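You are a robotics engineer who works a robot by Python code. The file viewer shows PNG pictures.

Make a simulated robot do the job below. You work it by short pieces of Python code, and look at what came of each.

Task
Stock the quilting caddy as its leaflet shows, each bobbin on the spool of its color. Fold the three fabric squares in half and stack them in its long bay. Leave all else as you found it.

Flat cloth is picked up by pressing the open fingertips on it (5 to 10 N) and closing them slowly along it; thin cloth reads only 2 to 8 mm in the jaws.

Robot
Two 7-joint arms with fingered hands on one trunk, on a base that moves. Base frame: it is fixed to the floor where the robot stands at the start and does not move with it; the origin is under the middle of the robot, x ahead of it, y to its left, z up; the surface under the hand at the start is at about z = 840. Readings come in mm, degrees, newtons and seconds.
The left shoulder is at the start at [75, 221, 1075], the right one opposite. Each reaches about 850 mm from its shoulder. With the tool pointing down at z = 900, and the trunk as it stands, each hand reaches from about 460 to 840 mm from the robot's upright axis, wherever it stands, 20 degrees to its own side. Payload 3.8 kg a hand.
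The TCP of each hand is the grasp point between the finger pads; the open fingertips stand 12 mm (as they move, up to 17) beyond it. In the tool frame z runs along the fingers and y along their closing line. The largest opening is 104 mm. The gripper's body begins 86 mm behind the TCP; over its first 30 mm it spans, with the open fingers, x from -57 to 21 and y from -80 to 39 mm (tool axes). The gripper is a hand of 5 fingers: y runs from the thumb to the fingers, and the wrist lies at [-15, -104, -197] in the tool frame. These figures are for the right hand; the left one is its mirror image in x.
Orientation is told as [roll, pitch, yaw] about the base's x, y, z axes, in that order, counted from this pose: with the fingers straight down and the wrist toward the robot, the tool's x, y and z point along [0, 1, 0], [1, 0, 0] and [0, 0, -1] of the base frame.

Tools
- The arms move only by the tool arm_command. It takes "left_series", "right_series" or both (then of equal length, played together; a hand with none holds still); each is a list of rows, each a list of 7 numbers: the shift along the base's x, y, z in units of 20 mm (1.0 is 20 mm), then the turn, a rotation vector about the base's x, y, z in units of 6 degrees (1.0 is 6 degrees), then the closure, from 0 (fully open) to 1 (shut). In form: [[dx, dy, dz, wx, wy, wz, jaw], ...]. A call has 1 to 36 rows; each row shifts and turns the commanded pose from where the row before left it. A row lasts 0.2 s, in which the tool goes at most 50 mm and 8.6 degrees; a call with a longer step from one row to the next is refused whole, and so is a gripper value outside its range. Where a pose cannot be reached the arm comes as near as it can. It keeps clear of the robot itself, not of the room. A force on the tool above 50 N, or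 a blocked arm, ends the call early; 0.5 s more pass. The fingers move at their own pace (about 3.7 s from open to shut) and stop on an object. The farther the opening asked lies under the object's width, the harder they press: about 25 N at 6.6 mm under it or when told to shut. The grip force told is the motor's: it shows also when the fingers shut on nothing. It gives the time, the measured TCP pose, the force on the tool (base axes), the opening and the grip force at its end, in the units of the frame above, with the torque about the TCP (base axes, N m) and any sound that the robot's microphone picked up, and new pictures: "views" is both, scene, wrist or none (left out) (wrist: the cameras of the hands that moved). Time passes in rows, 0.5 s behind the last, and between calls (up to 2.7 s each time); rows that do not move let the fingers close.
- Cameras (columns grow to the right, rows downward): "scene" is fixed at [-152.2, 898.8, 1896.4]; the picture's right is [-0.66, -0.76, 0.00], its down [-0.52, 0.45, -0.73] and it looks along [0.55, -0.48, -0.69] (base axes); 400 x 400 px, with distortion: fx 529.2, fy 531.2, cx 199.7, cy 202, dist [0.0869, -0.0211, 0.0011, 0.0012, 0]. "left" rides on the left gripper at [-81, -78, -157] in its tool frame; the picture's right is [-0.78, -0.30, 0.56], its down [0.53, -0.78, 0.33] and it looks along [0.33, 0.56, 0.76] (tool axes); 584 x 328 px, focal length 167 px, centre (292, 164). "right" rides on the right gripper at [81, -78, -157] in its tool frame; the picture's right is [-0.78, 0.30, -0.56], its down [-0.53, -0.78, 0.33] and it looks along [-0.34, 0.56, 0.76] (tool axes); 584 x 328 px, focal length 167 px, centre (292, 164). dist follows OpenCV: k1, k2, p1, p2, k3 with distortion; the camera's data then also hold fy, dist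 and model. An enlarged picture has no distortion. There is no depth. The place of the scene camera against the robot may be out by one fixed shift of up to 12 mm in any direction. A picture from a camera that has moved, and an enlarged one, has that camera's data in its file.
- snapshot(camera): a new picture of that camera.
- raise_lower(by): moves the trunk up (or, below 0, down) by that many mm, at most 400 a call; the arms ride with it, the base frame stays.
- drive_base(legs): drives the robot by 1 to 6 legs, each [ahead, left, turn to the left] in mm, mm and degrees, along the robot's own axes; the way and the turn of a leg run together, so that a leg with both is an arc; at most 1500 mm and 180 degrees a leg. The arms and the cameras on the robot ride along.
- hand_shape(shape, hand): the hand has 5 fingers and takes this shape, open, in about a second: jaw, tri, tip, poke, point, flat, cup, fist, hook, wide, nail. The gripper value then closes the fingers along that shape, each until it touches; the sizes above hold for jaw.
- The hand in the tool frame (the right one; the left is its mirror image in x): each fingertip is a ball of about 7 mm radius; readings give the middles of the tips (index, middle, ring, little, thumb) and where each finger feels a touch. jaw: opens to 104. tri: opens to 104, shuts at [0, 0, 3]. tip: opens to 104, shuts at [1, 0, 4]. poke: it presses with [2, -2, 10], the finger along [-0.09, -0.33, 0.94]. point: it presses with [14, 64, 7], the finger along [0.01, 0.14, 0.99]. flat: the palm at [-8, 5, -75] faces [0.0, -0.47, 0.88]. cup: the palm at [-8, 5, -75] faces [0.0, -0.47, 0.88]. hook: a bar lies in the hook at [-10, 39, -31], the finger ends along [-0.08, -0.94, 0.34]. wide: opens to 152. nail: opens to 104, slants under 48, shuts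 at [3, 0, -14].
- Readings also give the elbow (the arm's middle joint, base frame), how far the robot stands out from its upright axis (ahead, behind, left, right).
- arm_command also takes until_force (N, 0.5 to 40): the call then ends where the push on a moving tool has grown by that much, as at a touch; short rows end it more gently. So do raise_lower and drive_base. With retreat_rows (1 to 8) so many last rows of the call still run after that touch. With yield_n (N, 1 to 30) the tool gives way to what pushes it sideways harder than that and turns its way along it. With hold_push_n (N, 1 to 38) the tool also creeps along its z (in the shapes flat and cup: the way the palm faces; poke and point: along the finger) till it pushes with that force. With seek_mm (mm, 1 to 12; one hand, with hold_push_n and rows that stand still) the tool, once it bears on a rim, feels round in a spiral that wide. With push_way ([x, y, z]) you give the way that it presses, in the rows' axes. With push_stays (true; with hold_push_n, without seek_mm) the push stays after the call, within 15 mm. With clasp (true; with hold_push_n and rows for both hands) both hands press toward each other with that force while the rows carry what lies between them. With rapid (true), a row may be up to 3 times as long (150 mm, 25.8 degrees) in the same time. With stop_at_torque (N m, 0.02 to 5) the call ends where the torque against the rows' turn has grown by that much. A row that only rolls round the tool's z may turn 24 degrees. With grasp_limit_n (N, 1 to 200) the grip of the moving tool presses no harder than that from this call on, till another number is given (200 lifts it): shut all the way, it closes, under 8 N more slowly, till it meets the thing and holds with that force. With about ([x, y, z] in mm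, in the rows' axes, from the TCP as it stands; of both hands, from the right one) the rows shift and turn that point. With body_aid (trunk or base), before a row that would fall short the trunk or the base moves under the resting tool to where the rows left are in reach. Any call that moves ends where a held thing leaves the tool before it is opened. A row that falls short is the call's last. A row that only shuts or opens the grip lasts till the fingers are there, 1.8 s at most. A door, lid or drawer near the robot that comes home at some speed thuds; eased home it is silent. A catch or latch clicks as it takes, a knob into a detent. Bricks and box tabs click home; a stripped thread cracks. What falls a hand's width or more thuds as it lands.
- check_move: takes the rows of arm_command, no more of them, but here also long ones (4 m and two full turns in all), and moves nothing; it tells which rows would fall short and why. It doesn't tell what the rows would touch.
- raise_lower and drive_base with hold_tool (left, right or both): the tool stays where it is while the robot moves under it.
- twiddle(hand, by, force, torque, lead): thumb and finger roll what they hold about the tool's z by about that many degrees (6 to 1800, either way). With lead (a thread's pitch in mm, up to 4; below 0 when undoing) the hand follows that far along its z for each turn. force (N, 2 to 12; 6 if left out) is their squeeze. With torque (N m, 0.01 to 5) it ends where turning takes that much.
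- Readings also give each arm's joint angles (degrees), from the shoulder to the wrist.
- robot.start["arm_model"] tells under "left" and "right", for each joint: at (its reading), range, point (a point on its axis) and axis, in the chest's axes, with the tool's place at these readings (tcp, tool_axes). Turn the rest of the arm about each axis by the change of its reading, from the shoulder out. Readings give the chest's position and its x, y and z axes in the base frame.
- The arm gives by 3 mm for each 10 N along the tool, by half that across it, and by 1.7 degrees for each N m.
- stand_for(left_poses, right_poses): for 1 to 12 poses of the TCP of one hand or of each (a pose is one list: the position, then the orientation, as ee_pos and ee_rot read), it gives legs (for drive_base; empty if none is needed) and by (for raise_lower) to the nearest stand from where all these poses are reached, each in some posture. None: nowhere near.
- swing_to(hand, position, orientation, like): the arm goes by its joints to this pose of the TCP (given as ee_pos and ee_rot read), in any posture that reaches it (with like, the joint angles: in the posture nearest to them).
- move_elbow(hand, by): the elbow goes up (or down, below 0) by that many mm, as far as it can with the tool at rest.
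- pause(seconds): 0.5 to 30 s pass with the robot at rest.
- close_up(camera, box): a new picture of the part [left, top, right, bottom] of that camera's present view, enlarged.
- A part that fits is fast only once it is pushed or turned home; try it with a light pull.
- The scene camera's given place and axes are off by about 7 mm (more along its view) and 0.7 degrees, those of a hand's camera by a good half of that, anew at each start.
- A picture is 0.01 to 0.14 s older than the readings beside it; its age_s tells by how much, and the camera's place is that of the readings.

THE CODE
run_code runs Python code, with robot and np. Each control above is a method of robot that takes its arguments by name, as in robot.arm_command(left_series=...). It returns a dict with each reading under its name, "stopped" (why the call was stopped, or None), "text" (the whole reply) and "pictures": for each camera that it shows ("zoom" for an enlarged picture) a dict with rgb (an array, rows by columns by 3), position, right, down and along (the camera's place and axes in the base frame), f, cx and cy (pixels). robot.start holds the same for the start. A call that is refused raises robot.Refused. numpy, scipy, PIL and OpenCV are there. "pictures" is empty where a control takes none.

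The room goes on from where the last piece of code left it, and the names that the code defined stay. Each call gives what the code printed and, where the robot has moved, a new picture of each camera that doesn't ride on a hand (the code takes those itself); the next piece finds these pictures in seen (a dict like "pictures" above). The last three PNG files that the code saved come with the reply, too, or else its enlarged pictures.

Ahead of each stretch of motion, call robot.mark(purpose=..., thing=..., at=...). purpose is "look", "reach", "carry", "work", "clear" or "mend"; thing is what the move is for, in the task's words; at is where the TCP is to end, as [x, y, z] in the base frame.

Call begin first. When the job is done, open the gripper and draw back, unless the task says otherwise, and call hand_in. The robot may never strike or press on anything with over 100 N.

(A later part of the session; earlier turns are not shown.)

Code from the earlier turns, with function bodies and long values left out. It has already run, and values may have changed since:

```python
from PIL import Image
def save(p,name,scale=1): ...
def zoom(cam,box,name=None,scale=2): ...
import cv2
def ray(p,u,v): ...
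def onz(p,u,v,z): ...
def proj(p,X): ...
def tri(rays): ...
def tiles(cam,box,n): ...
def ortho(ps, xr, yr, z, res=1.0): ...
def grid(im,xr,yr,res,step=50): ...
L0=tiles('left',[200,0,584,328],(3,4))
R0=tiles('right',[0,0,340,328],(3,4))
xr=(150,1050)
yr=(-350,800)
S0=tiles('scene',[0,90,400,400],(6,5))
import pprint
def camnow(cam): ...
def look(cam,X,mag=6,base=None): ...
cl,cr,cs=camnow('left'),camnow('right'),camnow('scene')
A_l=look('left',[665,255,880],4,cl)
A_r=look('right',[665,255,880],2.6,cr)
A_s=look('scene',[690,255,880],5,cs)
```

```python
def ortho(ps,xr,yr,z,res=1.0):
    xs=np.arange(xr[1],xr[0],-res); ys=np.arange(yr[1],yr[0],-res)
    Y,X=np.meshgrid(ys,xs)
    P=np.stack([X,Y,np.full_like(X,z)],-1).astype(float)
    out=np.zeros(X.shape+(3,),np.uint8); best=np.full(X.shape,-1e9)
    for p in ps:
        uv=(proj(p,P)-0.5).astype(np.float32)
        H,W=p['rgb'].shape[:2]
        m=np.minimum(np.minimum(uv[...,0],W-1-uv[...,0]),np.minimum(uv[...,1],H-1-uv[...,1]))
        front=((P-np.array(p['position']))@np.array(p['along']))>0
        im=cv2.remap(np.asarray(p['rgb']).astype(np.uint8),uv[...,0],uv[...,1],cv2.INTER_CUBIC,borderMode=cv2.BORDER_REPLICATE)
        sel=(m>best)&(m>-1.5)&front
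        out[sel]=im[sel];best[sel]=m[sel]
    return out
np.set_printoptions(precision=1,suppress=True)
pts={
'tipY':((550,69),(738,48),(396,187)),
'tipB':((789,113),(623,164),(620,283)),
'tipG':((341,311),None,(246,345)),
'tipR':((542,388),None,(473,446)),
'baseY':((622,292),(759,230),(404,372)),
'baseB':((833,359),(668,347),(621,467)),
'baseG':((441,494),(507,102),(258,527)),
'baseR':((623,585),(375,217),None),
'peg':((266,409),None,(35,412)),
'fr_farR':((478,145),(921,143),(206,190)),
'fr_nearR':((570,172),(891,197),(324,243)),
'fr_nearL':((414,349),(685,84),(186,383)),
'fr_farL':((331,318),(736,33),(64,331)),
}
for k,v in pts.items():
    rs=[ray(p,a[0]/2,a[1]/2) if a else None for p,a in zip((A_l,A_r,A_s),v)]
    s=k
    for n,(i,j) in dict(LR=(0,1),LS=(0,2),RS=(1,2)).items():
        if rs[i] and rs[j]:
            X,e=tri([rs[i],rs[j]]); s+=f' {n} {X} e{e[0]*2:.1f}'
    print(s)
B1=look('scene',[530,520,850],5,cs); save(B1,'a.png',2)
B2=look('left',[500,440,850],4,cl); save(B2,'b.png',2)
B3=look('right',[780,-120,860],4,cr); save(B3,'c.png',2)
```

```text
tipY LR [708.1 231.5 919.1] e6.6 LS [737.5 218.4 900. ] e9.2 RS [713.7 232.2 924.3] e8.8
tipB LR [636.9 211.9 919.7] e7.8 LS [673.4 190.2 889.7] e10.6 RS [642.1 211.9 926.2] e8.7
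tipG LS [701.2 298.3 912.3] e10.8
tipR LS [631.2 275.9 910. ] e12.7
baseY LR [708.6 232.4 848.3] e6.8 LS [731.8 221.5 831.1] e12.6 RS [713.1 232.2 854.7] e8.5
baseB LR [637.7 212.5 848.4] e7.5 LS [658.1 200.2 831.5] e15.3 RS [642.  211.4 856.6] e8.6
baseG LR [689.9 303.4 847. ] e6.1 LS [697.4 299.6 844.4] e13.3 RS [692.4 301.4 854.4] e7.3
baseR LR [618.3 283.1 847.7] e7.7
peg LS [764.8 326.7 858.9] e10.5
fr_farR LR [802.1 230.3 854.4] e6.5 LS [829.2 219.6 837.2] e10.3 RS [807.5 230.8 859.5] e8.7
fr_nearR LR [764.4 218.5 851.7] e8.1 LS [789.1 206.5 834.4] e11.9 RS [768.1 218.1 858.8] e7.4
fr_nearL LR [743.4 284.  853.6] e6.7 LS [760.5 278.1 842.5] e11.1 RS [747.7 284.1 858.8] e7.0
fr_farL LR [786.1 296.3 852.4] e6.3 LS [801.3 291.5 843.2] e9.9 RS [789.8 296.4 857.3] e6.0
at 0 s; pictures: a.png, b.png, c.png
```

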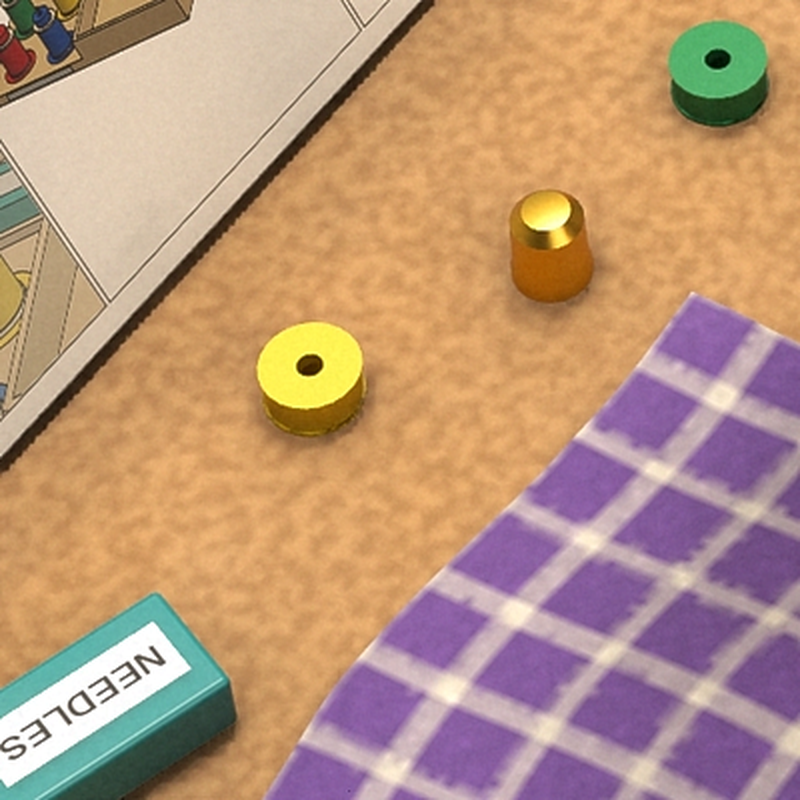

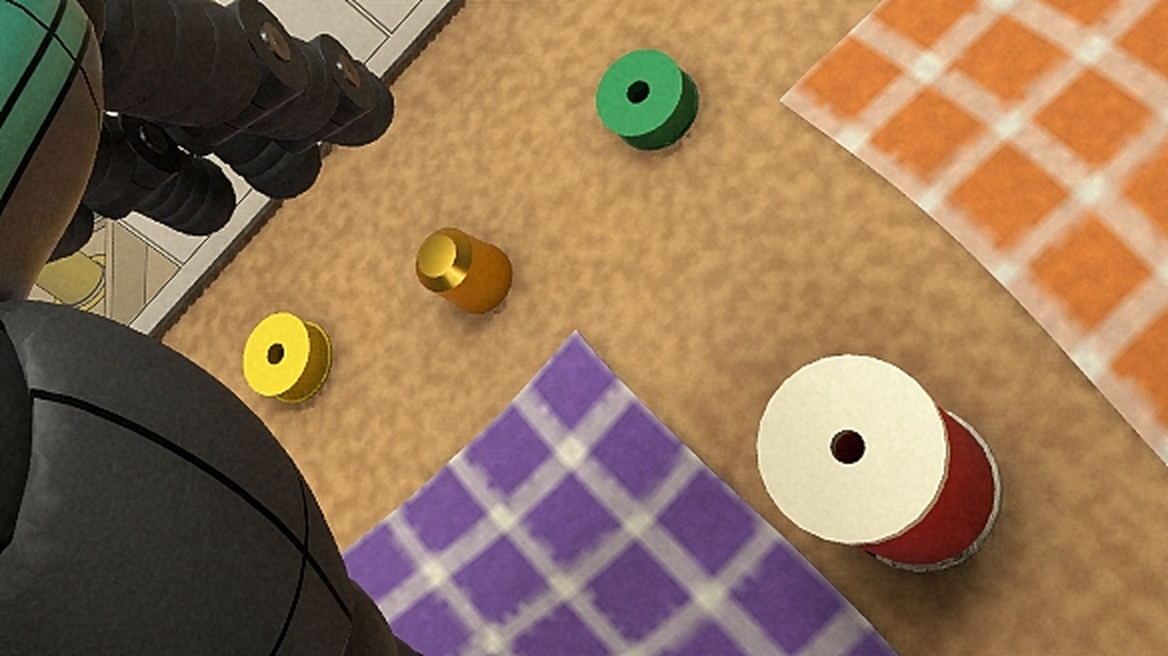

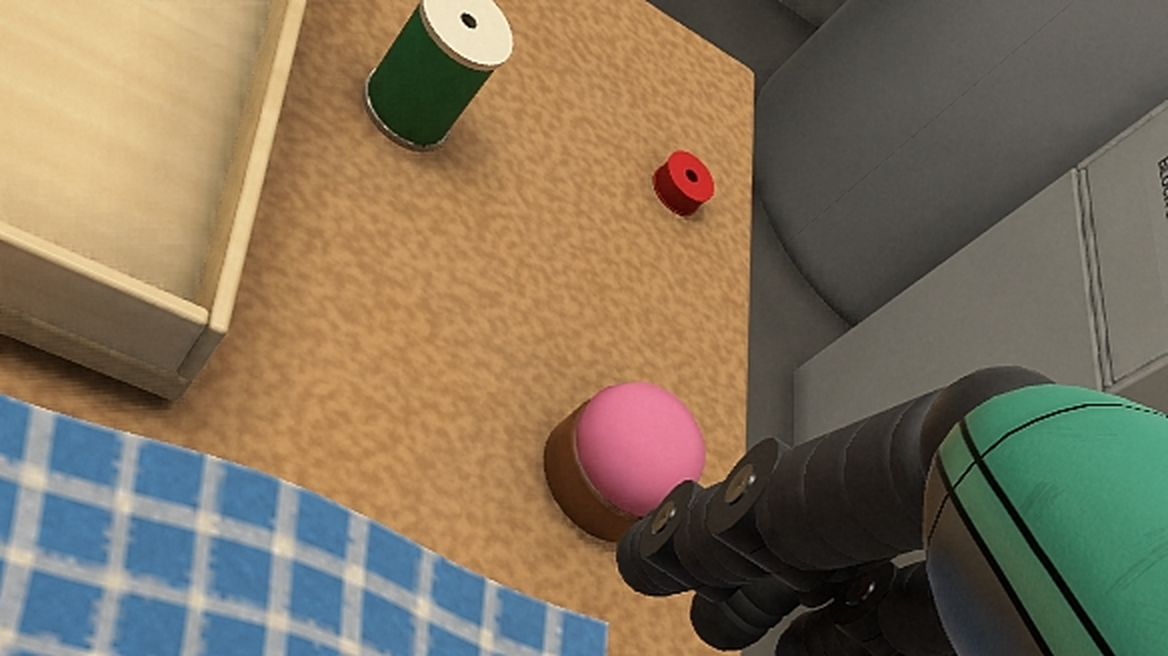

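```python
p=zoom('scene',[220,200,400,400],'a.png',2.5)
p=zoom('right',[0,230,330,328],'b.png',2)
from scipy.spatial.transform import Rotation as Rot
def P(x,y,z,yaw=0,pitch=0,roll=0): return [x,y,z,roll,pitch,yaw]
Rp=[P(740,-155,860,0),P(835,310,880,40),P(838,-24,880,10),P(690,303,980,40),P(524,70,880,20),P(907,-137,850,0),P(657,-213,850,0),P(618,283,940,40)]
Lp=[P(505,630,850,0),P(775,257,870,16),P(533,466,855,16),P(750,330,880,16),P(432,388,880,16),P(312,362,880,16),P(708,232,980,0),P(545,533,850,16)]
print(robot.stand_for(left_poses=Lp,right_poses=Rp)['text'])
print(robot.stand_for(left_poses=Lp)['text'])
print(robot.stand_for(right_poses=Rp)['text'])
for q in Rp: print('R',q,robot.stand_for(right_poses=[q])['text'])
for q in Lp: print('L',q,robot.stand_for(left_poses=[q])['text'])
```

```text
legs: None
by: None
legs: [[0.0, 0.0, -30.0]]
by: -100.0
legs: [[150.0, -150.0, 0.0], [0.0, 0.0, 90.0]]
by: 200.0
R [740, -155, 860, 0, 0, 0] legs: [[75.0, 0.0, 0.0]]
by: 0.0
R [835, 310, 880, 0, 0, 40] legs: [[225.0, 150.0, 0.0], [0.0, 0.0, 15.0]]
by: 0.0
R [838, -24, 880, 0, 0, 10] legs: [[225.0, 0.0, 0.0]]
by: 0.0
R [690, 303, 980, 0, 0, 40] legs: [[225.0, 75.0, 0.0]]
by: 0.0
R [524, 70, 880, 0, 0, 20] legs: []
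by: 0.0
R [907, -137, 850, 0, 0, 0] legs: [[225.0, 75.0, 0.0]]
by: 0.0
R [657, -213, 850, 0, 0, 0] legs: []
by: 0.0
R [618, 283, 940, 0, 0, 40] legs: [[75.0, 150.0, 0.0]]
by: 0.0
L [505, 630, 850, 0, 0, 0] legs: [[0.0, 75.0, 0.0]]
by: 0.0
L [775, 257, 870, 0, 0, 16] legs: [[75.0, 0.0, 0.0]]
by: -100.0
L [533, 466, 855, 0, 0, 16] legs: []
by: 0.0
L [750, 330, 880, 0, 0, 16] legs: [[75.0, 75.0, 0.0]]
by: 0.0
L [432, 388, 880, 0, 0, 16] legs: []
by: 0.0
L [312, 362, 880, 0, 0, 16] legs: []
by: 200.0
L [708, 232, 980, 0, 0, 0] legs: [[75.0, 0.0, 0.0]]
by: 0.0
L [545, 533, 850, 0, 0, 16] legs: []
by: 0.0
at 0 s; pictures: scene, a.png, b.png
```

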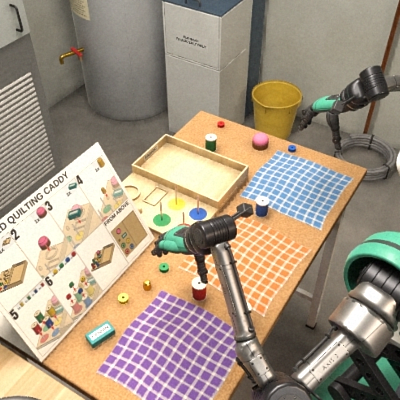

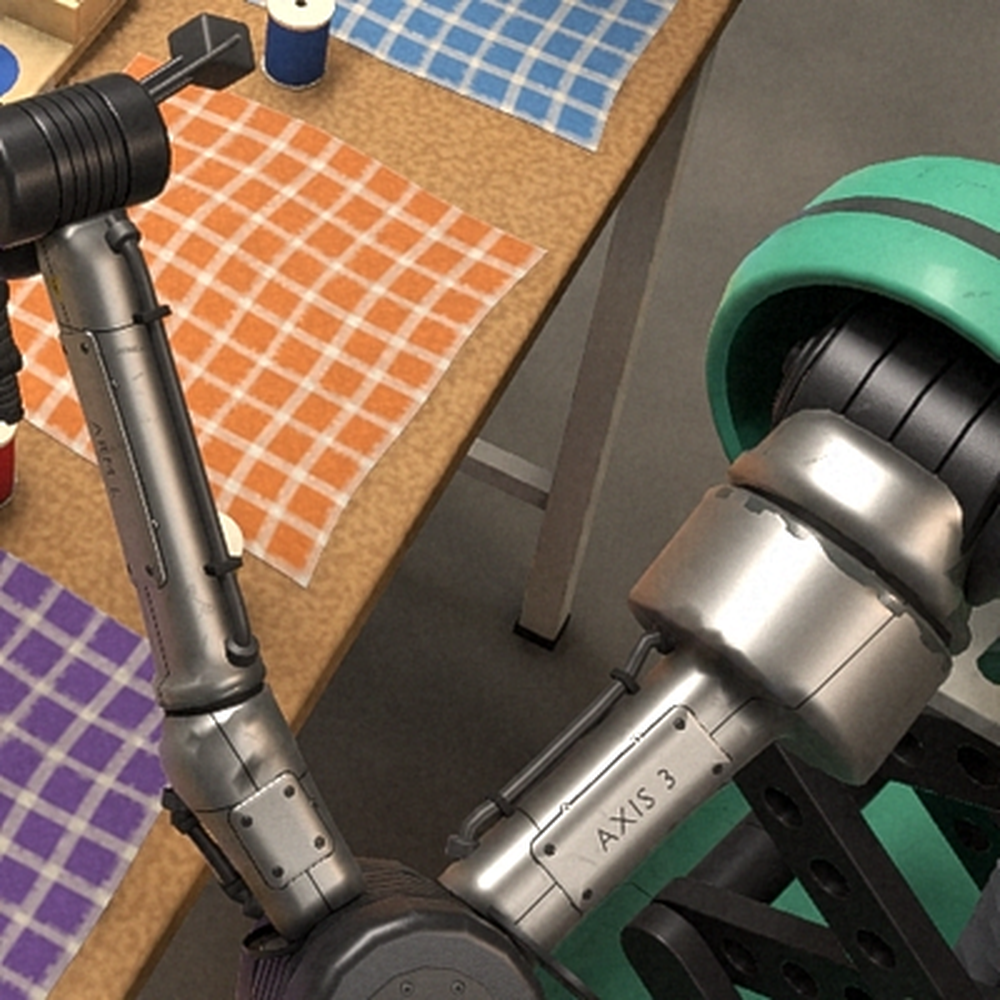

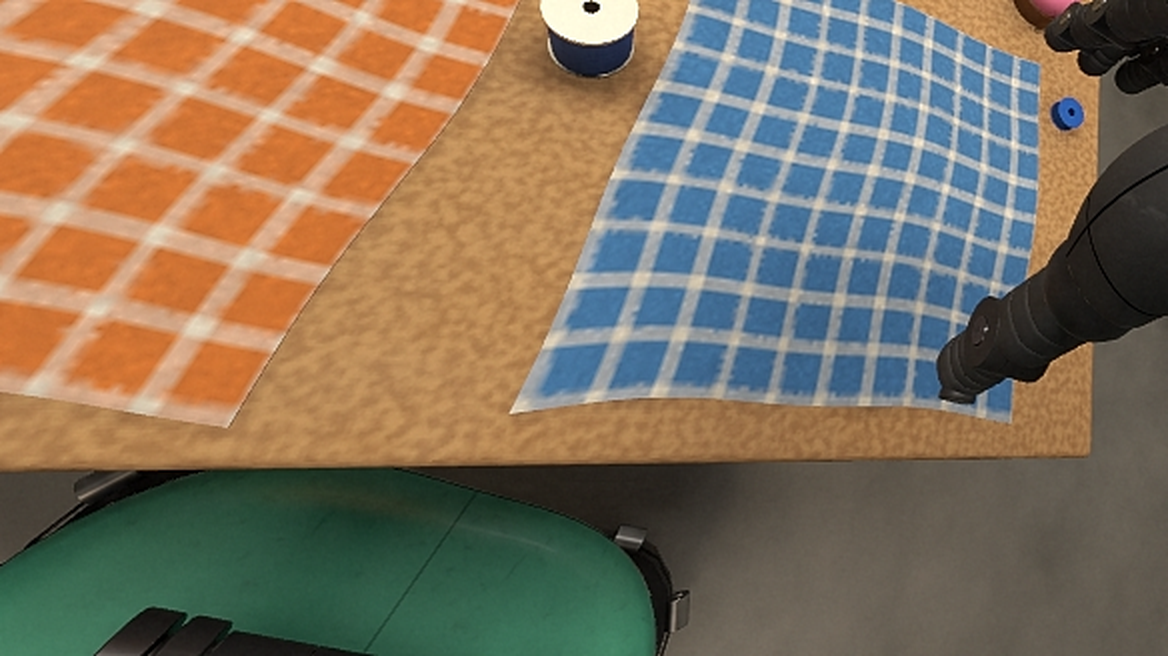

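```python
ps=zoom('scene',[300,300,400,400],'a.png',2)
pr=zoom('right',[0,270,200,328],'b.png',2)
pl=zoom('left',[470,250,584,328],'c.png',2)
```

```text
at 0 s; pictures: a.png, b.png, c.png
```

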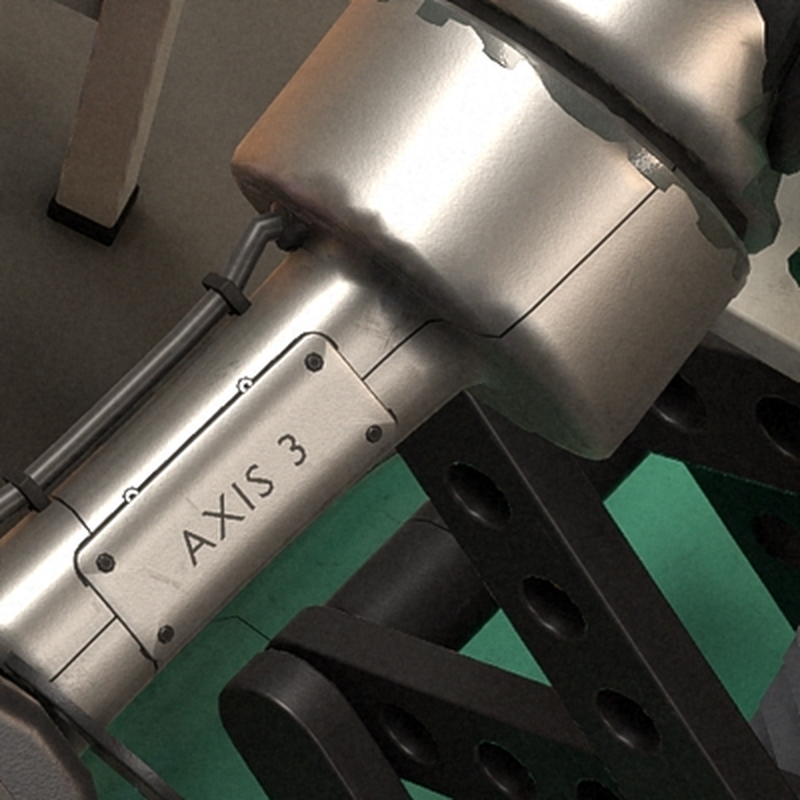

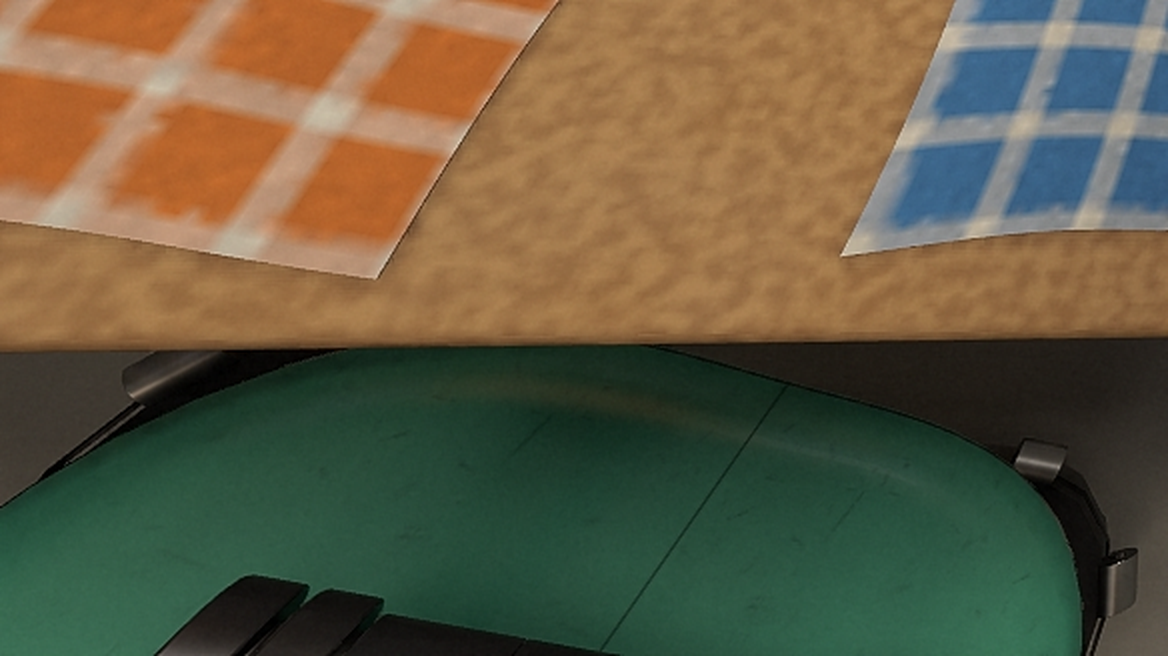

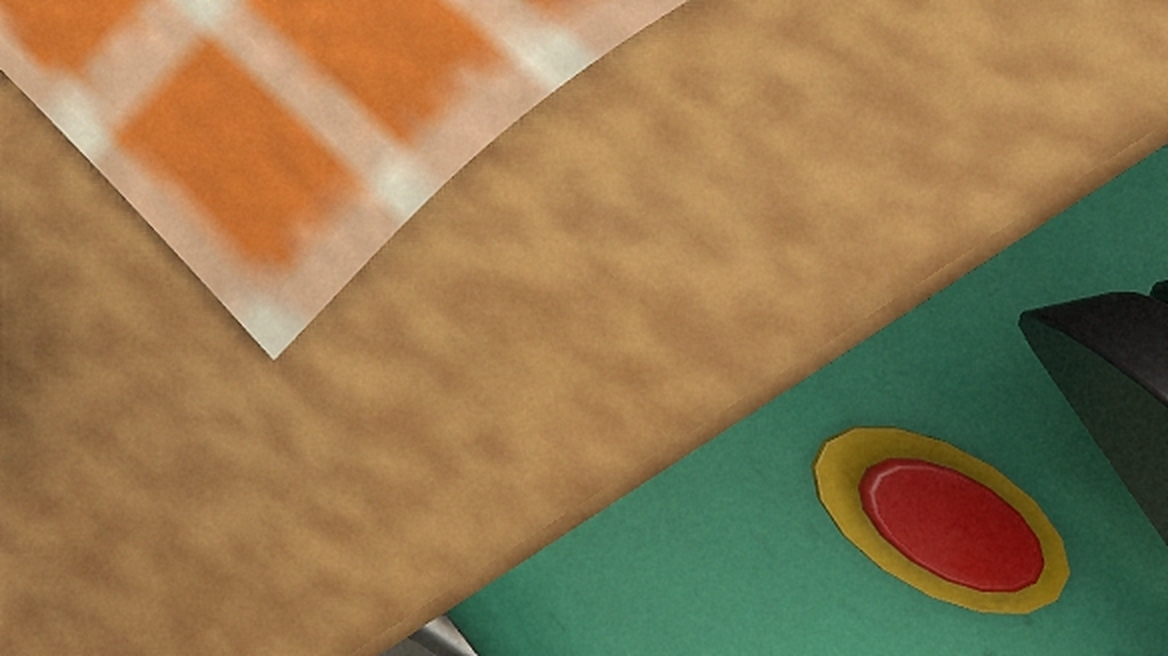

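```python
from scipy.optimize import least_squares
AM=robot.start['arm_model']
R0m=np.array([[0,1,0],[1,0,0],[0,0,-1]],float).T   # columns: tool axes in base
def Rtool(rpy): return Rot.from_euler('xyz',rpy,degrees=True).as_matrix()@R0m
def rpy_of(R): return Rot.from_matrix(R@R0m.T).as_euler('xyz',degrees=True)
def rodr(a,t):
    K=np.array([[0,-a[2],a[1]],[a[2],0,-a[0]],[-a[1],a[0],0]]);return np.eye(3)+np.sin(t)*K+(1-np.cos(t))*K@K
_A={h:dict(ax=np.array(AM[h]['axis'])/np.linalg.norm(AM[h]['axis'],axis=1)[:,None],pt=np.array(AM[h]['point']),at=np.array(AM[h]['at']),rg=np.array(AM[h]['range']),tcp=np.array(AM[h]['tcp']),ta=np.array(AM[h]['tool_axes']).T) for h in ('left','right')}
def fk(h,q,chest):
    m=_A[h];R=np.array(chest[1]);t=np.array(chest[0],float);pts=[];axs=[]
    for i in range(7):
        pts.append(R@m['pt'][i]+t);axs.append(R@m['ax'][i])
        Ri=rodr(m['ax'][i],np.radians(q[i]-m['at'][i]))
        t=t+R@(m['pt'][i]-Ri@m['pt'][i]);R=R@Ri
    return R@m['tcp']+t,R@m['ta'],np.array(pts),np.array(axs)
def chest_of(r): return (np.array(r['chest position']),np.array(r['chest axes']).T)
def ik(h,pos,R,chest,q0,iters=60,margin=3):
    m=_A[h];q=np.array(q0,float)
    for it in range(iters):
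        p,Rc,pts,axs=fk(h,q,chest)
        e=np.r_[pos-p,200*Rot.from_matrix(R@Rc.T).as_rotvec()]
        if np.linalg.norm(e)<0.3:break
        J=np.vstack([np.cross(axs,p-pts).T,200*axs.T])
        n=np.linalg.norm(e)
        if n>80:e=e*80/n
        w=np.ones(7)
        for k in range(2):
            Jw=J*w
            dq=np.degrees(w*(Jw.T@np.linalg.solve(Jw@Jw.T+100*np.eye(6),e)))
            bad=((q+dq<m['rg'][:,0]+margin)|(q+dq>m['rg'][:,1]-margin))
            if not bad.any():break
            w[bad]=0.05
        q=np.clip(q+dq,m['rg'][:,0]+margin,m['rg'][:,1]-margin)
    p,Rc,pts,axs=fk(h,q,chest)
    return q,np.linalg.norm(pos-p)+np.linalg.norm(200*Rot.from_matrix(R@Rc.T).as_rotvec()),pts
st=robot.start
ch0=chest_of(st)
for h in ('left','right'):
    p,R,pts,axs=fk(h,st[h+'_joint angles'],ch0);print(p,rpy_of(R));print(pts)
def chest_at(x,y,hd,ch=ch0,xy0=(3.5,-0.3)):
    Rz=Rot.from_euler('z',hd,degrees=True).as_matrix()
    return (Rz@(ch[0]-np.array([xy0[0],xy0[1],0]))+np.array([x,y,0]),Rz@ch[1])
qL=np.array(st['left_joint angles']);qR=np.array(st['right_joint angles'])
def yaws(h,X,chest,q0):
    s=''
    for yaw in range(-75,106,15):
        q,e,pts=ik(h,np.array(X,float),Rtool([0,0,yaw]),chest,q0)
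        s+=('%4d'%yaw if e<1 else '   .')
    return s
Rt=dict(cush=(740,-155,860),ring=(835,310,880),gsp=(838,-24,880),gpin=(690,303,980),gpin0=(690,303,895),bsp=(524,70,880),rbob=(907,-137,850),bbob=(657,-213,850),rpin=(618,283,940))
Lt=dict(box=(505,630,850),frame=(775,257,870),thim=(533,466,855),peg=(750,330,880),rsp=(432,388,880),ysp=(312,362,880),ypin=(708,232,980),ybob=(545,533,850),rpin=(618,283,980))
for stand in [(150,60,16),(160,20,16),(170,100,0)]:
    c=chest_at(*stand);print(stand)
    for k,X in Rt.items():print(' R %6s'%k,yaws('right',X,c,qR))
    for k,X in Lt.items():print(' L %6s'%k,yaws('left',X,c,qL))
```

```text
[432.9 420.4 989.5] [-0.1 -0.3  0.2]
[[  74.9  152.  1074.5]
 [  74.9  221.  1074.5]
 [  72.2  300.3 1037.2]
 [  89.5  493.4  966.2]
 [ 173.9  493.2 1035.2]
 [ 327.5  435.4 1186.2]
 [ 360.8  435.4 1142.4]]
[ 490.6  -97.8 1043.2] [-0.3 -0.1 -0.5]
[[  74.9 -152.2 1074.5]
 [  74.9 -221.2 1074.5]
 [ 134.7 -283.4 1089. ]
 [ 292.3 -408.7 1135.2]
 [ 340.1 -319.5 1175.8]
 [ 385.6 -110.9 1240.3]
 [ 418.9 -111.5 1196.5]]
(150, 60, 16)
 R   cush  -75 -60 -45 -30 -15   0  15  30   .   .   .   .   .
 R   ring    .   .   .   .   .   0  15  30   .   .   .   .   .
 R    gsp  -75 -60 -45 -30 -15   0  15  30   .   .   .   .   .
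 R   gpin    .   . -45 -30 -15   0  15  30  45  60   .   .   .
 R  gpin0    .   . -45 -30 -15   0  15  30  45  60   .   .   .
 R    bsp  -75 -60 -45 -30   .   .   .   .   .   .   .   .   .
 R   rbob  -75 -60 -45 -30 -15   0  15   .   .   .   .   .   .
 R   bbob  -75 -60 -45 -30 -15   0  15   .  45  60  75   .   .
 R   rpin    . -60 -45 -30 -15   0  15  30  45  60  75   .   .
 L    box  -75 -60 -45 -30 -15   0  15  30  45  60  75  90 105
 L  frame  -75 -60 -45 -30 -15   0  15   .   .  60  75   .   .
 L   thim  -75 -60 -45 -30 -15   0  15  30  45  60  75  90 105
 L    peg  -75 -60 -45 -30 -15   .   .  30  45  60   .  90   .
 L    rsp  -75 -60 -45   .   .   .   .   .   .   .   .   . 105
 L    ysp    .   .   .   .   .   .   .   .   .   .   .   .   .
 L   ypin    .   .   .   .   .   .   .   .   .   .   .   .   .
 L   ybob  -75 -60 -45 -30 -15   0  15  30  45  60  75  90 105
 L   rpin  -75 -60 -45 -30 -15   0  15  30   .   .   .   .   .
(160, 20, 16)
 R   cush  -75 -60 -45 -30 -15   0  15  30   .   .   .   .   .
 R   ring    .   .   .   .   .   .   .  30   .   .   .   .   .
 R    gsp  -75 -60 -45 -30 -15   0  15  30   .   .   .   .   .
 R   gpin    .   .   .   . -15   0  15  30  45  60   .   .   .
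 R  gpin0    .   .   .   . -15   0  15  30  45  60   .   .   .
 R    bsp  -75 -60 -45 -30 -15   .   .   .   .   .   .   .   .
 R   rbob  -75 -60 -45 -30 -15   0  15   .   .   .   .   .   .
 R   bbob  -75 -60 -45 -30 -15   0  15  30  45  60  75   .   .
 R   rpin    .   . -45 -30 -15   0  15  30  45  60  75   .   .
 L    box  -75 -60 -45 -30 -15   0  15  30  45  60  75  90 105
 L  frame  -75 -60 -45 -30 -15   0   .   .   .   .  75  90   .
 L   thim  -75 -60 -45 -30 -15   0  15  30  45  60  75  90 105
 L    peg  -75 -60 -45 -30 -15   0  15  30  45  60   .  90   .
 L    rsp  -75 -60 -45 -30   .   .   .   .   .   .   .   . 105
 L    ysp    .   .   .   .   .   .   .   .   .   .   .   .   .
 L   ypin    .   . -45 -30 -15   0   .   .   .   .   .   .   .
 L   ybob  -75 -60 -45 -30 -15   0  15  30  45  60  75  90 105
 L   rpin  -75 -60 -45 -30 -15   0  15  30  45  60   .   .   .
(170, 100, 0)
 R   cush  -75 -60 -45 -30 -15   0  15   .   .   .   .   .   .
 R   ring    .   .   .   .   .   .   .   .   .   .   .   .   .
 R    gsp  -75 -60 -45 -30 -15   0  15  30   .   .   .   .   .
 R   gpin    .   .   .   . -15   0  15  30  45  60   .   .   .
 R  gpin0    .   .   .   . -15   0  15  30  45  60   .   .   .
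 R    bsp  -75 -60 -45 -30 -15   .   .   .   .   .   .   .   .
 R   rbob    . -60 -45 -30 -15   0   .   .   .   .   .   .   .
 R   bbob  -75 -60 -45 -30 -15   0  15   .   .   .   .   .   .
 R   rpin    .   .   . -30 -15   0  15  30  45  60   .   .   .
 L    box  -75 -60 -45 -30 -15   0  15  30  45  60  75  90 105
 L  frame  -75 -60 -45 -30 -15   0  15  30   .   .   .  90 105
 L   thim  -75 -60 -45 -30 -15   .   .   .   .   .   .  90 105
 L    peg  -75 -60 -45 -30 -15   0  15  30  45  60  75  90 105
 L    rsp    .   .   .   .   .   .   .   .   .   .   .   .   .
 L    ysp    .   .   .   .   .   .   .   .   .   .   .   .   .
 L   ypin  -75 -60 -45 -30 -15   0  15  30   .   .   .   .   .
 L   ybob  -75 -60 -45 -30 -15   0  15  30  45  60  75  90 105
 L   rpin  -75 -60 -45 -30 -15   0  15  30  45  60  75   .   .
at 0 s; pictures: none, as the robot has not moved
```

```python
def rowto(h,pos,rpy,cur,jaw=0):
    p0=np.array(cur[h+'_ee_pos']);Rc=Rtool(cur[h+'_ee_rot'])
    return list((np.array(pos)-p0)/20)+list(np.degrees(Rot.from_matrix(Rtool(rpy)@Rc.T).as_rotvec())/6)+[jaw]
for X in [(760,221,860),(800,221,860),(840,221,860),(880,221,860),(920,221,860),(800,221,1000),(840,221,1000),(400,221,860),(350,221,860),(300,221,860),(250,221,860),(760,221,1400),(760,221,1600),(700,221,1700),(800,221,600)]:
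    print(X,robot.check_move(left_series=[rowto('left',X,[0,0,0],st)])['text'])
```

```text
(760, 221, 860) every row is in reach
left fingertips at the last pose, as now bent (base frame): [[818.0, 215.0, 857.0], [819.0, 232.0, 856.0], [820.0, 249.0, 860.0], [817.0, 264.0, 879.0], [701.0, 221.0, 858.0]]
(800, 221, 860) every row is in reach
left fingertips at the last pose, as now bent (base frame): [[858.0, 215.0, 857.0], [859.0, 232.0, 856.0], [860.0, 249.0, 860.0], [857.0, 264.0, 879.0], [741.0, 221.0, 858.0]]
(840, 221, 860) left hand would fall short: row 1 (row 1: the arm is stretched; short by 45.0 mm and 0.0 degrees; the last pose is in reach with the trunk moved by -100.0 mm; with body_aid the robot looks for a place from which the rows are in reach)
left fingertips at the last pose, as now bent (base frame): [[898.0, 215.0, 857.0], [899.0, 232.0, 856.0], [900.0, 249.0, 860.0], [897.0, 264.0, 879.0], [781.0, 221.0, 858.0]]
(880, 221, 860) left hand would fall short: row 1 (row 1: the arm is stretched; short by 90.0 mm and 0.0 degrees; no clear posture reaches the last pose from here; it does with the base 100.0 mm ahead and 0.0 to the left and the trunk moved by -150.0; with body_aid the robot looks for a place from which the rows are in reach)
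left fingertips at the last pose, as now bent (base frame): [[938.0, 215.0, 857.0], [939.0, 232.0, 856.0], [940.0, 249.0, 860.0], [937.0, 264.0, 879.0], [821.0, 221.0, 858.0]]
(920, 221, 860) left hand would fall short: row 1 (row 1: the arm is stretched; short by 134.0 mm and 0.0 degrees; no clear posture reaches the last pose from here; it does with the base 200.0 mm ahead and 0.0 to the left; with body_aid the robot looks for a place from which the rows are in reach)
left fingertips at the last pose, as now bent (base frame): [[978.0, 215.0, 857.0], [979.0, 232.0, 856.0], [980.0, 249.0, 860.0], [977.0, 264.0, 879.0], [861.0, 221.0, 858.0]]
(800, 221, 1000) left hand would fall short: row 1 (row 1: the arm is stretched; short by 11.0 mm and 0.0 degrees; no clear posture reaches the last pose from here; it does with the base 100.0 mm ahead and 0.0 to the left; it does with the tool turned by [21.0, -21.0, 0.0] degrees about the base axes; with body_aid the robot looks for a place from which the rows are in reach)
left fingertips at the last pose, as now bent (base frame): [[858.0, 215.0, 997.0], [859.0, 232.0, 996.0], [860.0, 249.0, 1000.0], [857.0, 264.0, 1019.0], [741.0, 221.0, 998.0]]
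(840, 221, 1000) left hand would fall short: row 1 (row 1: the arm is stretched; short by 56.0 mm and 0.0 degrees; no clear posture reaches the last pose from here; it does with the base 100.0 mm ahead and 0.0 to the left; it does with the tool turned by [0.0, -30.0, 0.0] degrees about the base axes; with body_aid the robot looks for a place from which the rows are in reach)
left fingertips at the last pose, as now bent (base frame): [[898.0, 215.0, 997.0], [899.0, 232.0, 996.0], [900.0, 249.0, 1000.0], [897.0, 264.0, 1019.0], [781.0, 221.0, 998.0]]
(400, 221, 860) left hand would fall short: row 1 (row 1: joint 4 at its end (1 is at the shoulder); short by 85.0 mm and 0.0 degrees; the last pose is in reach with the trunk moved by 50.0 mm; with body_aid the robot looks for a place from which the rows are in reach)
left fingertips at the last pose, as now bent (base frame): [[458.0, 215.0, 857.0], [459.0, 232.0, 856.0], [460.0, 249.0, 860.0], [457.0, 264.0, 879.0], [341.0, 221.0, 858.0]]
(350, 221, 860) left hand would fall short: row 1 (row 1: joint 4 at its end (1 is at the shoulder); short by 132.0 mm and 0.0 degrees; the last pose is in reach with the trunk moved by 150.0 mm; with body_aid the robot looks for a place from which the rows are in reach)
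left fingertips at the last pose, as now bent (base frame): [[408.0, 215.0, 857.0], [409.0, 232.0, 856.0], [410.0, 249.0, 860.0], [407.0, 264.0, 879.0], [291.0, 221.0, 858.0]]
(300, 221, 860) left hand would fall short: row 1 (row 1: joint 4 at its end (1 is at the shoulder); short by 166.0 mm and 0.0 degrees; the last pose is in reach with the trunk moved by 200.0 mm; with body_aid the robot looks for a place from which the rows are in reach)
left fingertips at the last pose, as now bent (base frame): [[358.0, 215.0, 857.0], [359.0, 232.0, 856.0], [360.0, 249.0, 860.0], [357.0, 264.0, 879.0], [241.0, 221.0, 858.0]]
(250, 221, 860) left hand would fall short: row 1 (row 1: joint 4 at its end (1 is at the shoulder); short by 199.0 mm and 0.0 degrees; the last pose is in reach with the trunk moved by 200.0 mm; with body_aid the robot looks for a place from which the rows are in reach)
left fingertips at the last pose, as now bent (base frame): [[308.0, 215.0, 857.0], [309.0, 232.0, 856.0], [310.0, 249.0, 860.0], [307.0, 264.0, 879.0], [191.0, 221.0, 858.0]]
(760, 221, 1400) left hand would fall short: row 1 (row 1: the arm is stretched; short by 177.0 mm and 0.0 degrees; no clear posture reaches the last pose from here; it does with the base 200.0 mm ahead and 0.0 to the left and the trunk moved by 150.0; with body_aid the robot looks for a place from which the rows are in reach)
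left fingertips at the last pose, as now bent (base frame): [[818.0, 215.0, 1397.0], [819.0, 232.0, 1396.0], [820.0, 249.0, 1400.0], [817.0, 264.0, 1419.0], [701.0, 221.0, 1398.0]]
(760, 221, 1600) left hand would fall short: row 1 (row 1: the arm is stretched; short by 335.0 mm and 0.0 degrees; no clear posture reaches the last pose from here; it does with the base 300.0 mm ahead and 0.0 to the left and the trunk moved by 300.0; with body_aid the robot looks for a place from which the rows are in reach)
left fingertips at the last pose, as now bent (base frame): [[818.0, 215.0, 1597.0], [819.0, 232.0, 1596.0], [820.0, 249.0, 1600.0], [817.0, 264.0, 1619.0], [701.0, 221.0, 1598.0]]
(700, 221, 1700) left hand would fall short: row 1 (row 1: the arm is stretched; short by 386.0 mm and 0.0 degrees; no clear posture reaches the last pose from here; it does with the base 450.0 mm ahead and 0.0 to the left and the trunk moved by 300.0; with body_aid the robot looks for a place from which the rows are in reach)
left fingertips at the last pose, as now bent (base frame): [[758.0, 215.0, 1697.0], [759.0, 232.0, 1696.0], [760.0, 249.0, 1700.0], [757.0, 264.0, 1719.0], [641.0, 221.0, 1698.0]]
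(800, 221, 600) left hand would fall short: row 1 (row 1: the arm is stretched; short by 67.0 mm and 0.0 degrees; the last pose is in reach with the trunk moved by -150.0 mm; with body_aid the robot looks for a place from which the rows are in reach)
left fingertips at the last pose, as now bent (base frame): [[858.0, 215.0, 597.0], [859.0, 232.0, 596.0], [860.0, 249.0, 600.0], [857.0, 264.0, 619.0], [741.0, 221.0, 598.0]]
at 0 s; pictures: scene
```

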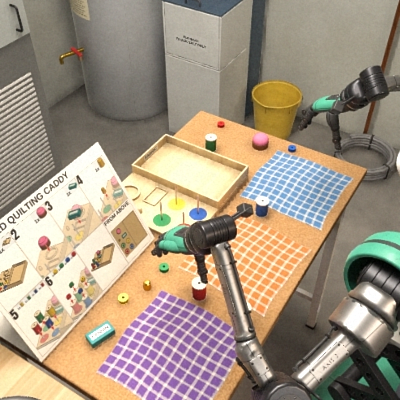

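```python
import time
Rp=[P(740,-155,860,0),P(835,310,880,30),P(838,-24,880,10),P(690,303,980,30),P(524,70,880,20),P(907,-137,850,0),P(657,-213,850,0),P(618,283,940,30)]
for yy in (-60,-30,0,60):
  for yb in (-30,20):
    Rp[4]=P(524,70,880,yb)
    Lp=[P(505,630,850,0),P(775,257,870,16),P(533,466,855,0),P(750,330,880,0),P(432,388,880,-20),P(312,362,880,yy),P(708,232,980,-10),P(545,533,850,16)]
    t=time.time()
    print(yy,yb,robot.stand_for(left_poses=Lp,right_poses=Rp)['text'].replace('\n',' '),round(time.time()-t,1))
Lp=[P(505,630,850,0),P(775,257,870,16),P(533,466,855,0),P(750,330,880,0),P(432,388,880,-20),P(708,232,980,-10),P(545,533,850,16)]
print(robot.stand_for(left_poses=Lp,right_poses=Rp)['text'])
print(robot.stand_for(left_poses=Lp)['text'])
print(robot.stand_for(right_poses=Rp)['text'])
```

```text
-60 -30 legs: None by: None 0.1
-60 20 legs: None by: None 0.1
-30 -30 legs: None by: None 0.1
-30 20 legs: None by: None 0.1
0 -30 legs: None by: None 0.1
0 20 legs: None by: None 0.1
60 -30 legs: None by: None 0.1
60 20 legs: None by: None 0.1
legs: None
by: None
legs: [[75.0, 0.0, 0.0]]
by: -100.0
legs: [[150.0, -150.0, 0.0], [0.0, 0.0, 90.0]]
by: 200.0
at 0 s; pictures: scene
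```

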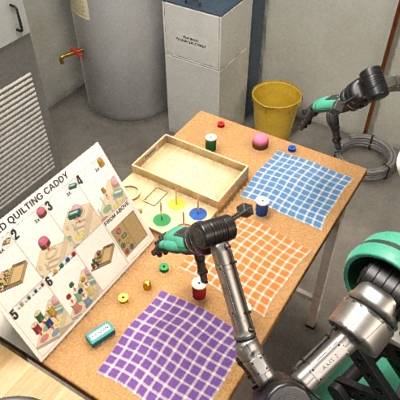

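```python
X,e=tri([ray(ps,262/2,655/2),ray(pr,250/2,580/2)]);print(X,e)
print(tri([ray(ps,262/2,655/2),ray(pl,1025/2,318/2)]))
def orthoY(ps,xr,zr,y,res=1.0):
    xs=np.arange(xr[1],xr[0],-res); zs=np.arange(zr[1],zr[0],-res)
    X,Z=np.meshgrid(xs,zs)
    Pp=np.stack([X,np.full_like(X,y),Z],-1).astype(float)
    out=np.zeros(X.shape+(3,),np.uint8); best=np.full(X.shape,-1e9)
    for p in ps:
        uv=(proj(p,Pp)-0.5).astype(np.float32);H,W=p['rgb'].shape[:2]
        m=np.minimum(np.minimum(uv[...,0],W-1-uv[...,0]),np.minimum(uv[...,1],H-1-uv[...,1]))
        im=cv2.remap(np.asarray(p['rgb']).astype(np.uint8),uv[...,0],uv[...,1],cv2.INTER_LINEAR)
        sel=(m>best)&(m>-1.5);out[sel]=im[sel];best[sel]=m[sel]
    for z in range(zr[0],zr[1],100):
        cv2.putText(out,str(z),(2,int((zr[1]-z)/res)),0,0.4,(255,255,0));
        for x in range(xr[0],xr[1],100): cv2.drawMarker(out,(int((xr[1]-x)/res),int((zr[1]-z)/res)),(255,255,0),0,7)
    for x in range(xr[0],xr[1],100): cv2.putText(out,str(x),(int((xr[1]-x)/res)-10,12),0,0.4,(255,255,0))
    return out
im=orthoY(S0,(-300,500),(200,1300),100,1.2)
Image.fromarray((255*(im/255.)**0.6).astype(np.uint8)).save('a.png')
```

```text
[182.3 113.3 468.8] [6.800507445734614, 6.80050744573466]
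(array([177.2, 138.3, 493.3]), [15.641120895059643, 15.641120895059705])
at 0 s; pictures: a.png
```

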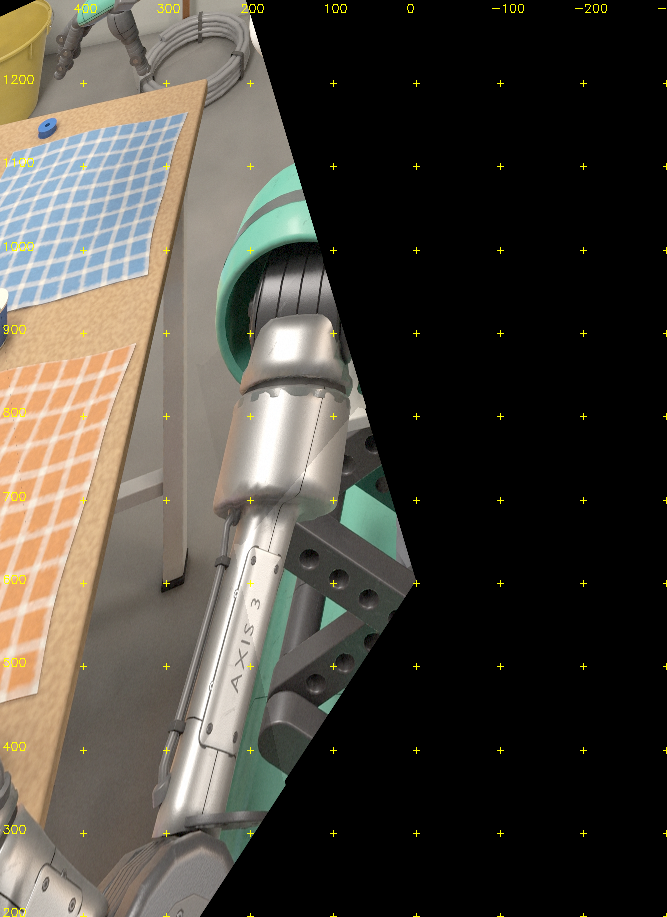

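```python
def crop(p,X,half=60,scale=1):
    uv=proj(p,X);return uv
def sheet(items,name,cell=200,cols=6,half=50):
    # items: (label,p,uv) ; shows crops centred on uv, returns origins
    rows=(len(items)+cols-1)//cols
    out=np.zeros((rows*cell,cols*cell,3),np.uint8);meta=[]
    for i,(lab,p,uv) in enumerate(items):
        s=cell/(2*half)
        M=np.array([[s,0,-(uv[0]-half)*s+ (s-1)/2],[0,s,-(uv[1]-half)*s+(s-1)/2]])
        im=cv2.warpAffine(np.asarray(p['rgb']).astype(np.uint8),M,(cell,cell),flags=cv2.INTER_CUBIC)
        cv2.putText(im,lab,(2,12),0,0.4,(255,255,255),1)
        r,c=divmod(i,cols);out[r*cell:(r+1)*cell,c*cell:(c+1)*cell]=im
        meta.append((lab,p,np.array(uv)-half,s,np.array([c*cell,r*cell])))
    Image.fromarray(out).save(name);return meta
def unsheet(meta,U,V,cell=200,cols=6):
    i=int(V//cell)*cols+int(U//cell);lab,p,o,s,org=meta[i]
    return lab,p,o+(np.array([U,V])-org)/s
# rough points: (left estimate, right estimate, scene estimate) on z=840 ortho
feat={
'or_fr':((586,129),(595,123),(610,119)),
'or_nr':(None,(349,70),(361,62)),
'or_fl':((531,370),None,(547,366)),
'or_nl':((286,316),None,(298,306)),
'bl_fl':((610,69),(620,62),(636,58)),
'bl_nl':(None,(376,-3),(391,-14)),
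'bl_fr':(None,(688,-179),(712,-186)),
'bl_nr':(None,(444,-243),(467,-255)),
'pu_fr':((504,446),None,(517,442)),
'pu_fl':((433,683),None,(438,681)),
'bsp':((551,26),(548,81),(579,22)),
'rsp':((445,397),None,(473,358)),
'gsp':(None,(904,-26),(907,-71)),
'gbob':((557,402),None,(572,391)),
'ybob':((550,538),None,(562,526)),
'rbob':(None,(923,-141),(944,-150)),
'bbob':(None,(666,-219),(692,-233)),
'bay_nl':((644,136),(644,176),(661,120)),
'bay_fl':((981,226),(973,272),(962,214)),
'bay_fr':(None,(1029,77),(1020,32)),
'bay_nr':(None,(697,-14),(717,-59)),
}
items=[]
for k,v in feat.items():
    for cam,b,xy in zip(('left','right','scene'),(cl,cr,cs),v):
        if xy is None: continue
        X=[xy[0],xy[1],840];p=look(cam,X,6,b);items.append((k+' '+cam[0],p,proj(p,X)))
M1=sheet(items[:24],'a.png',half=25);M2=sheet(items[24:],'b.png',half=25)
print(len(items))
```

```text
47
at 0 s; pictures: a.png, b.png
```

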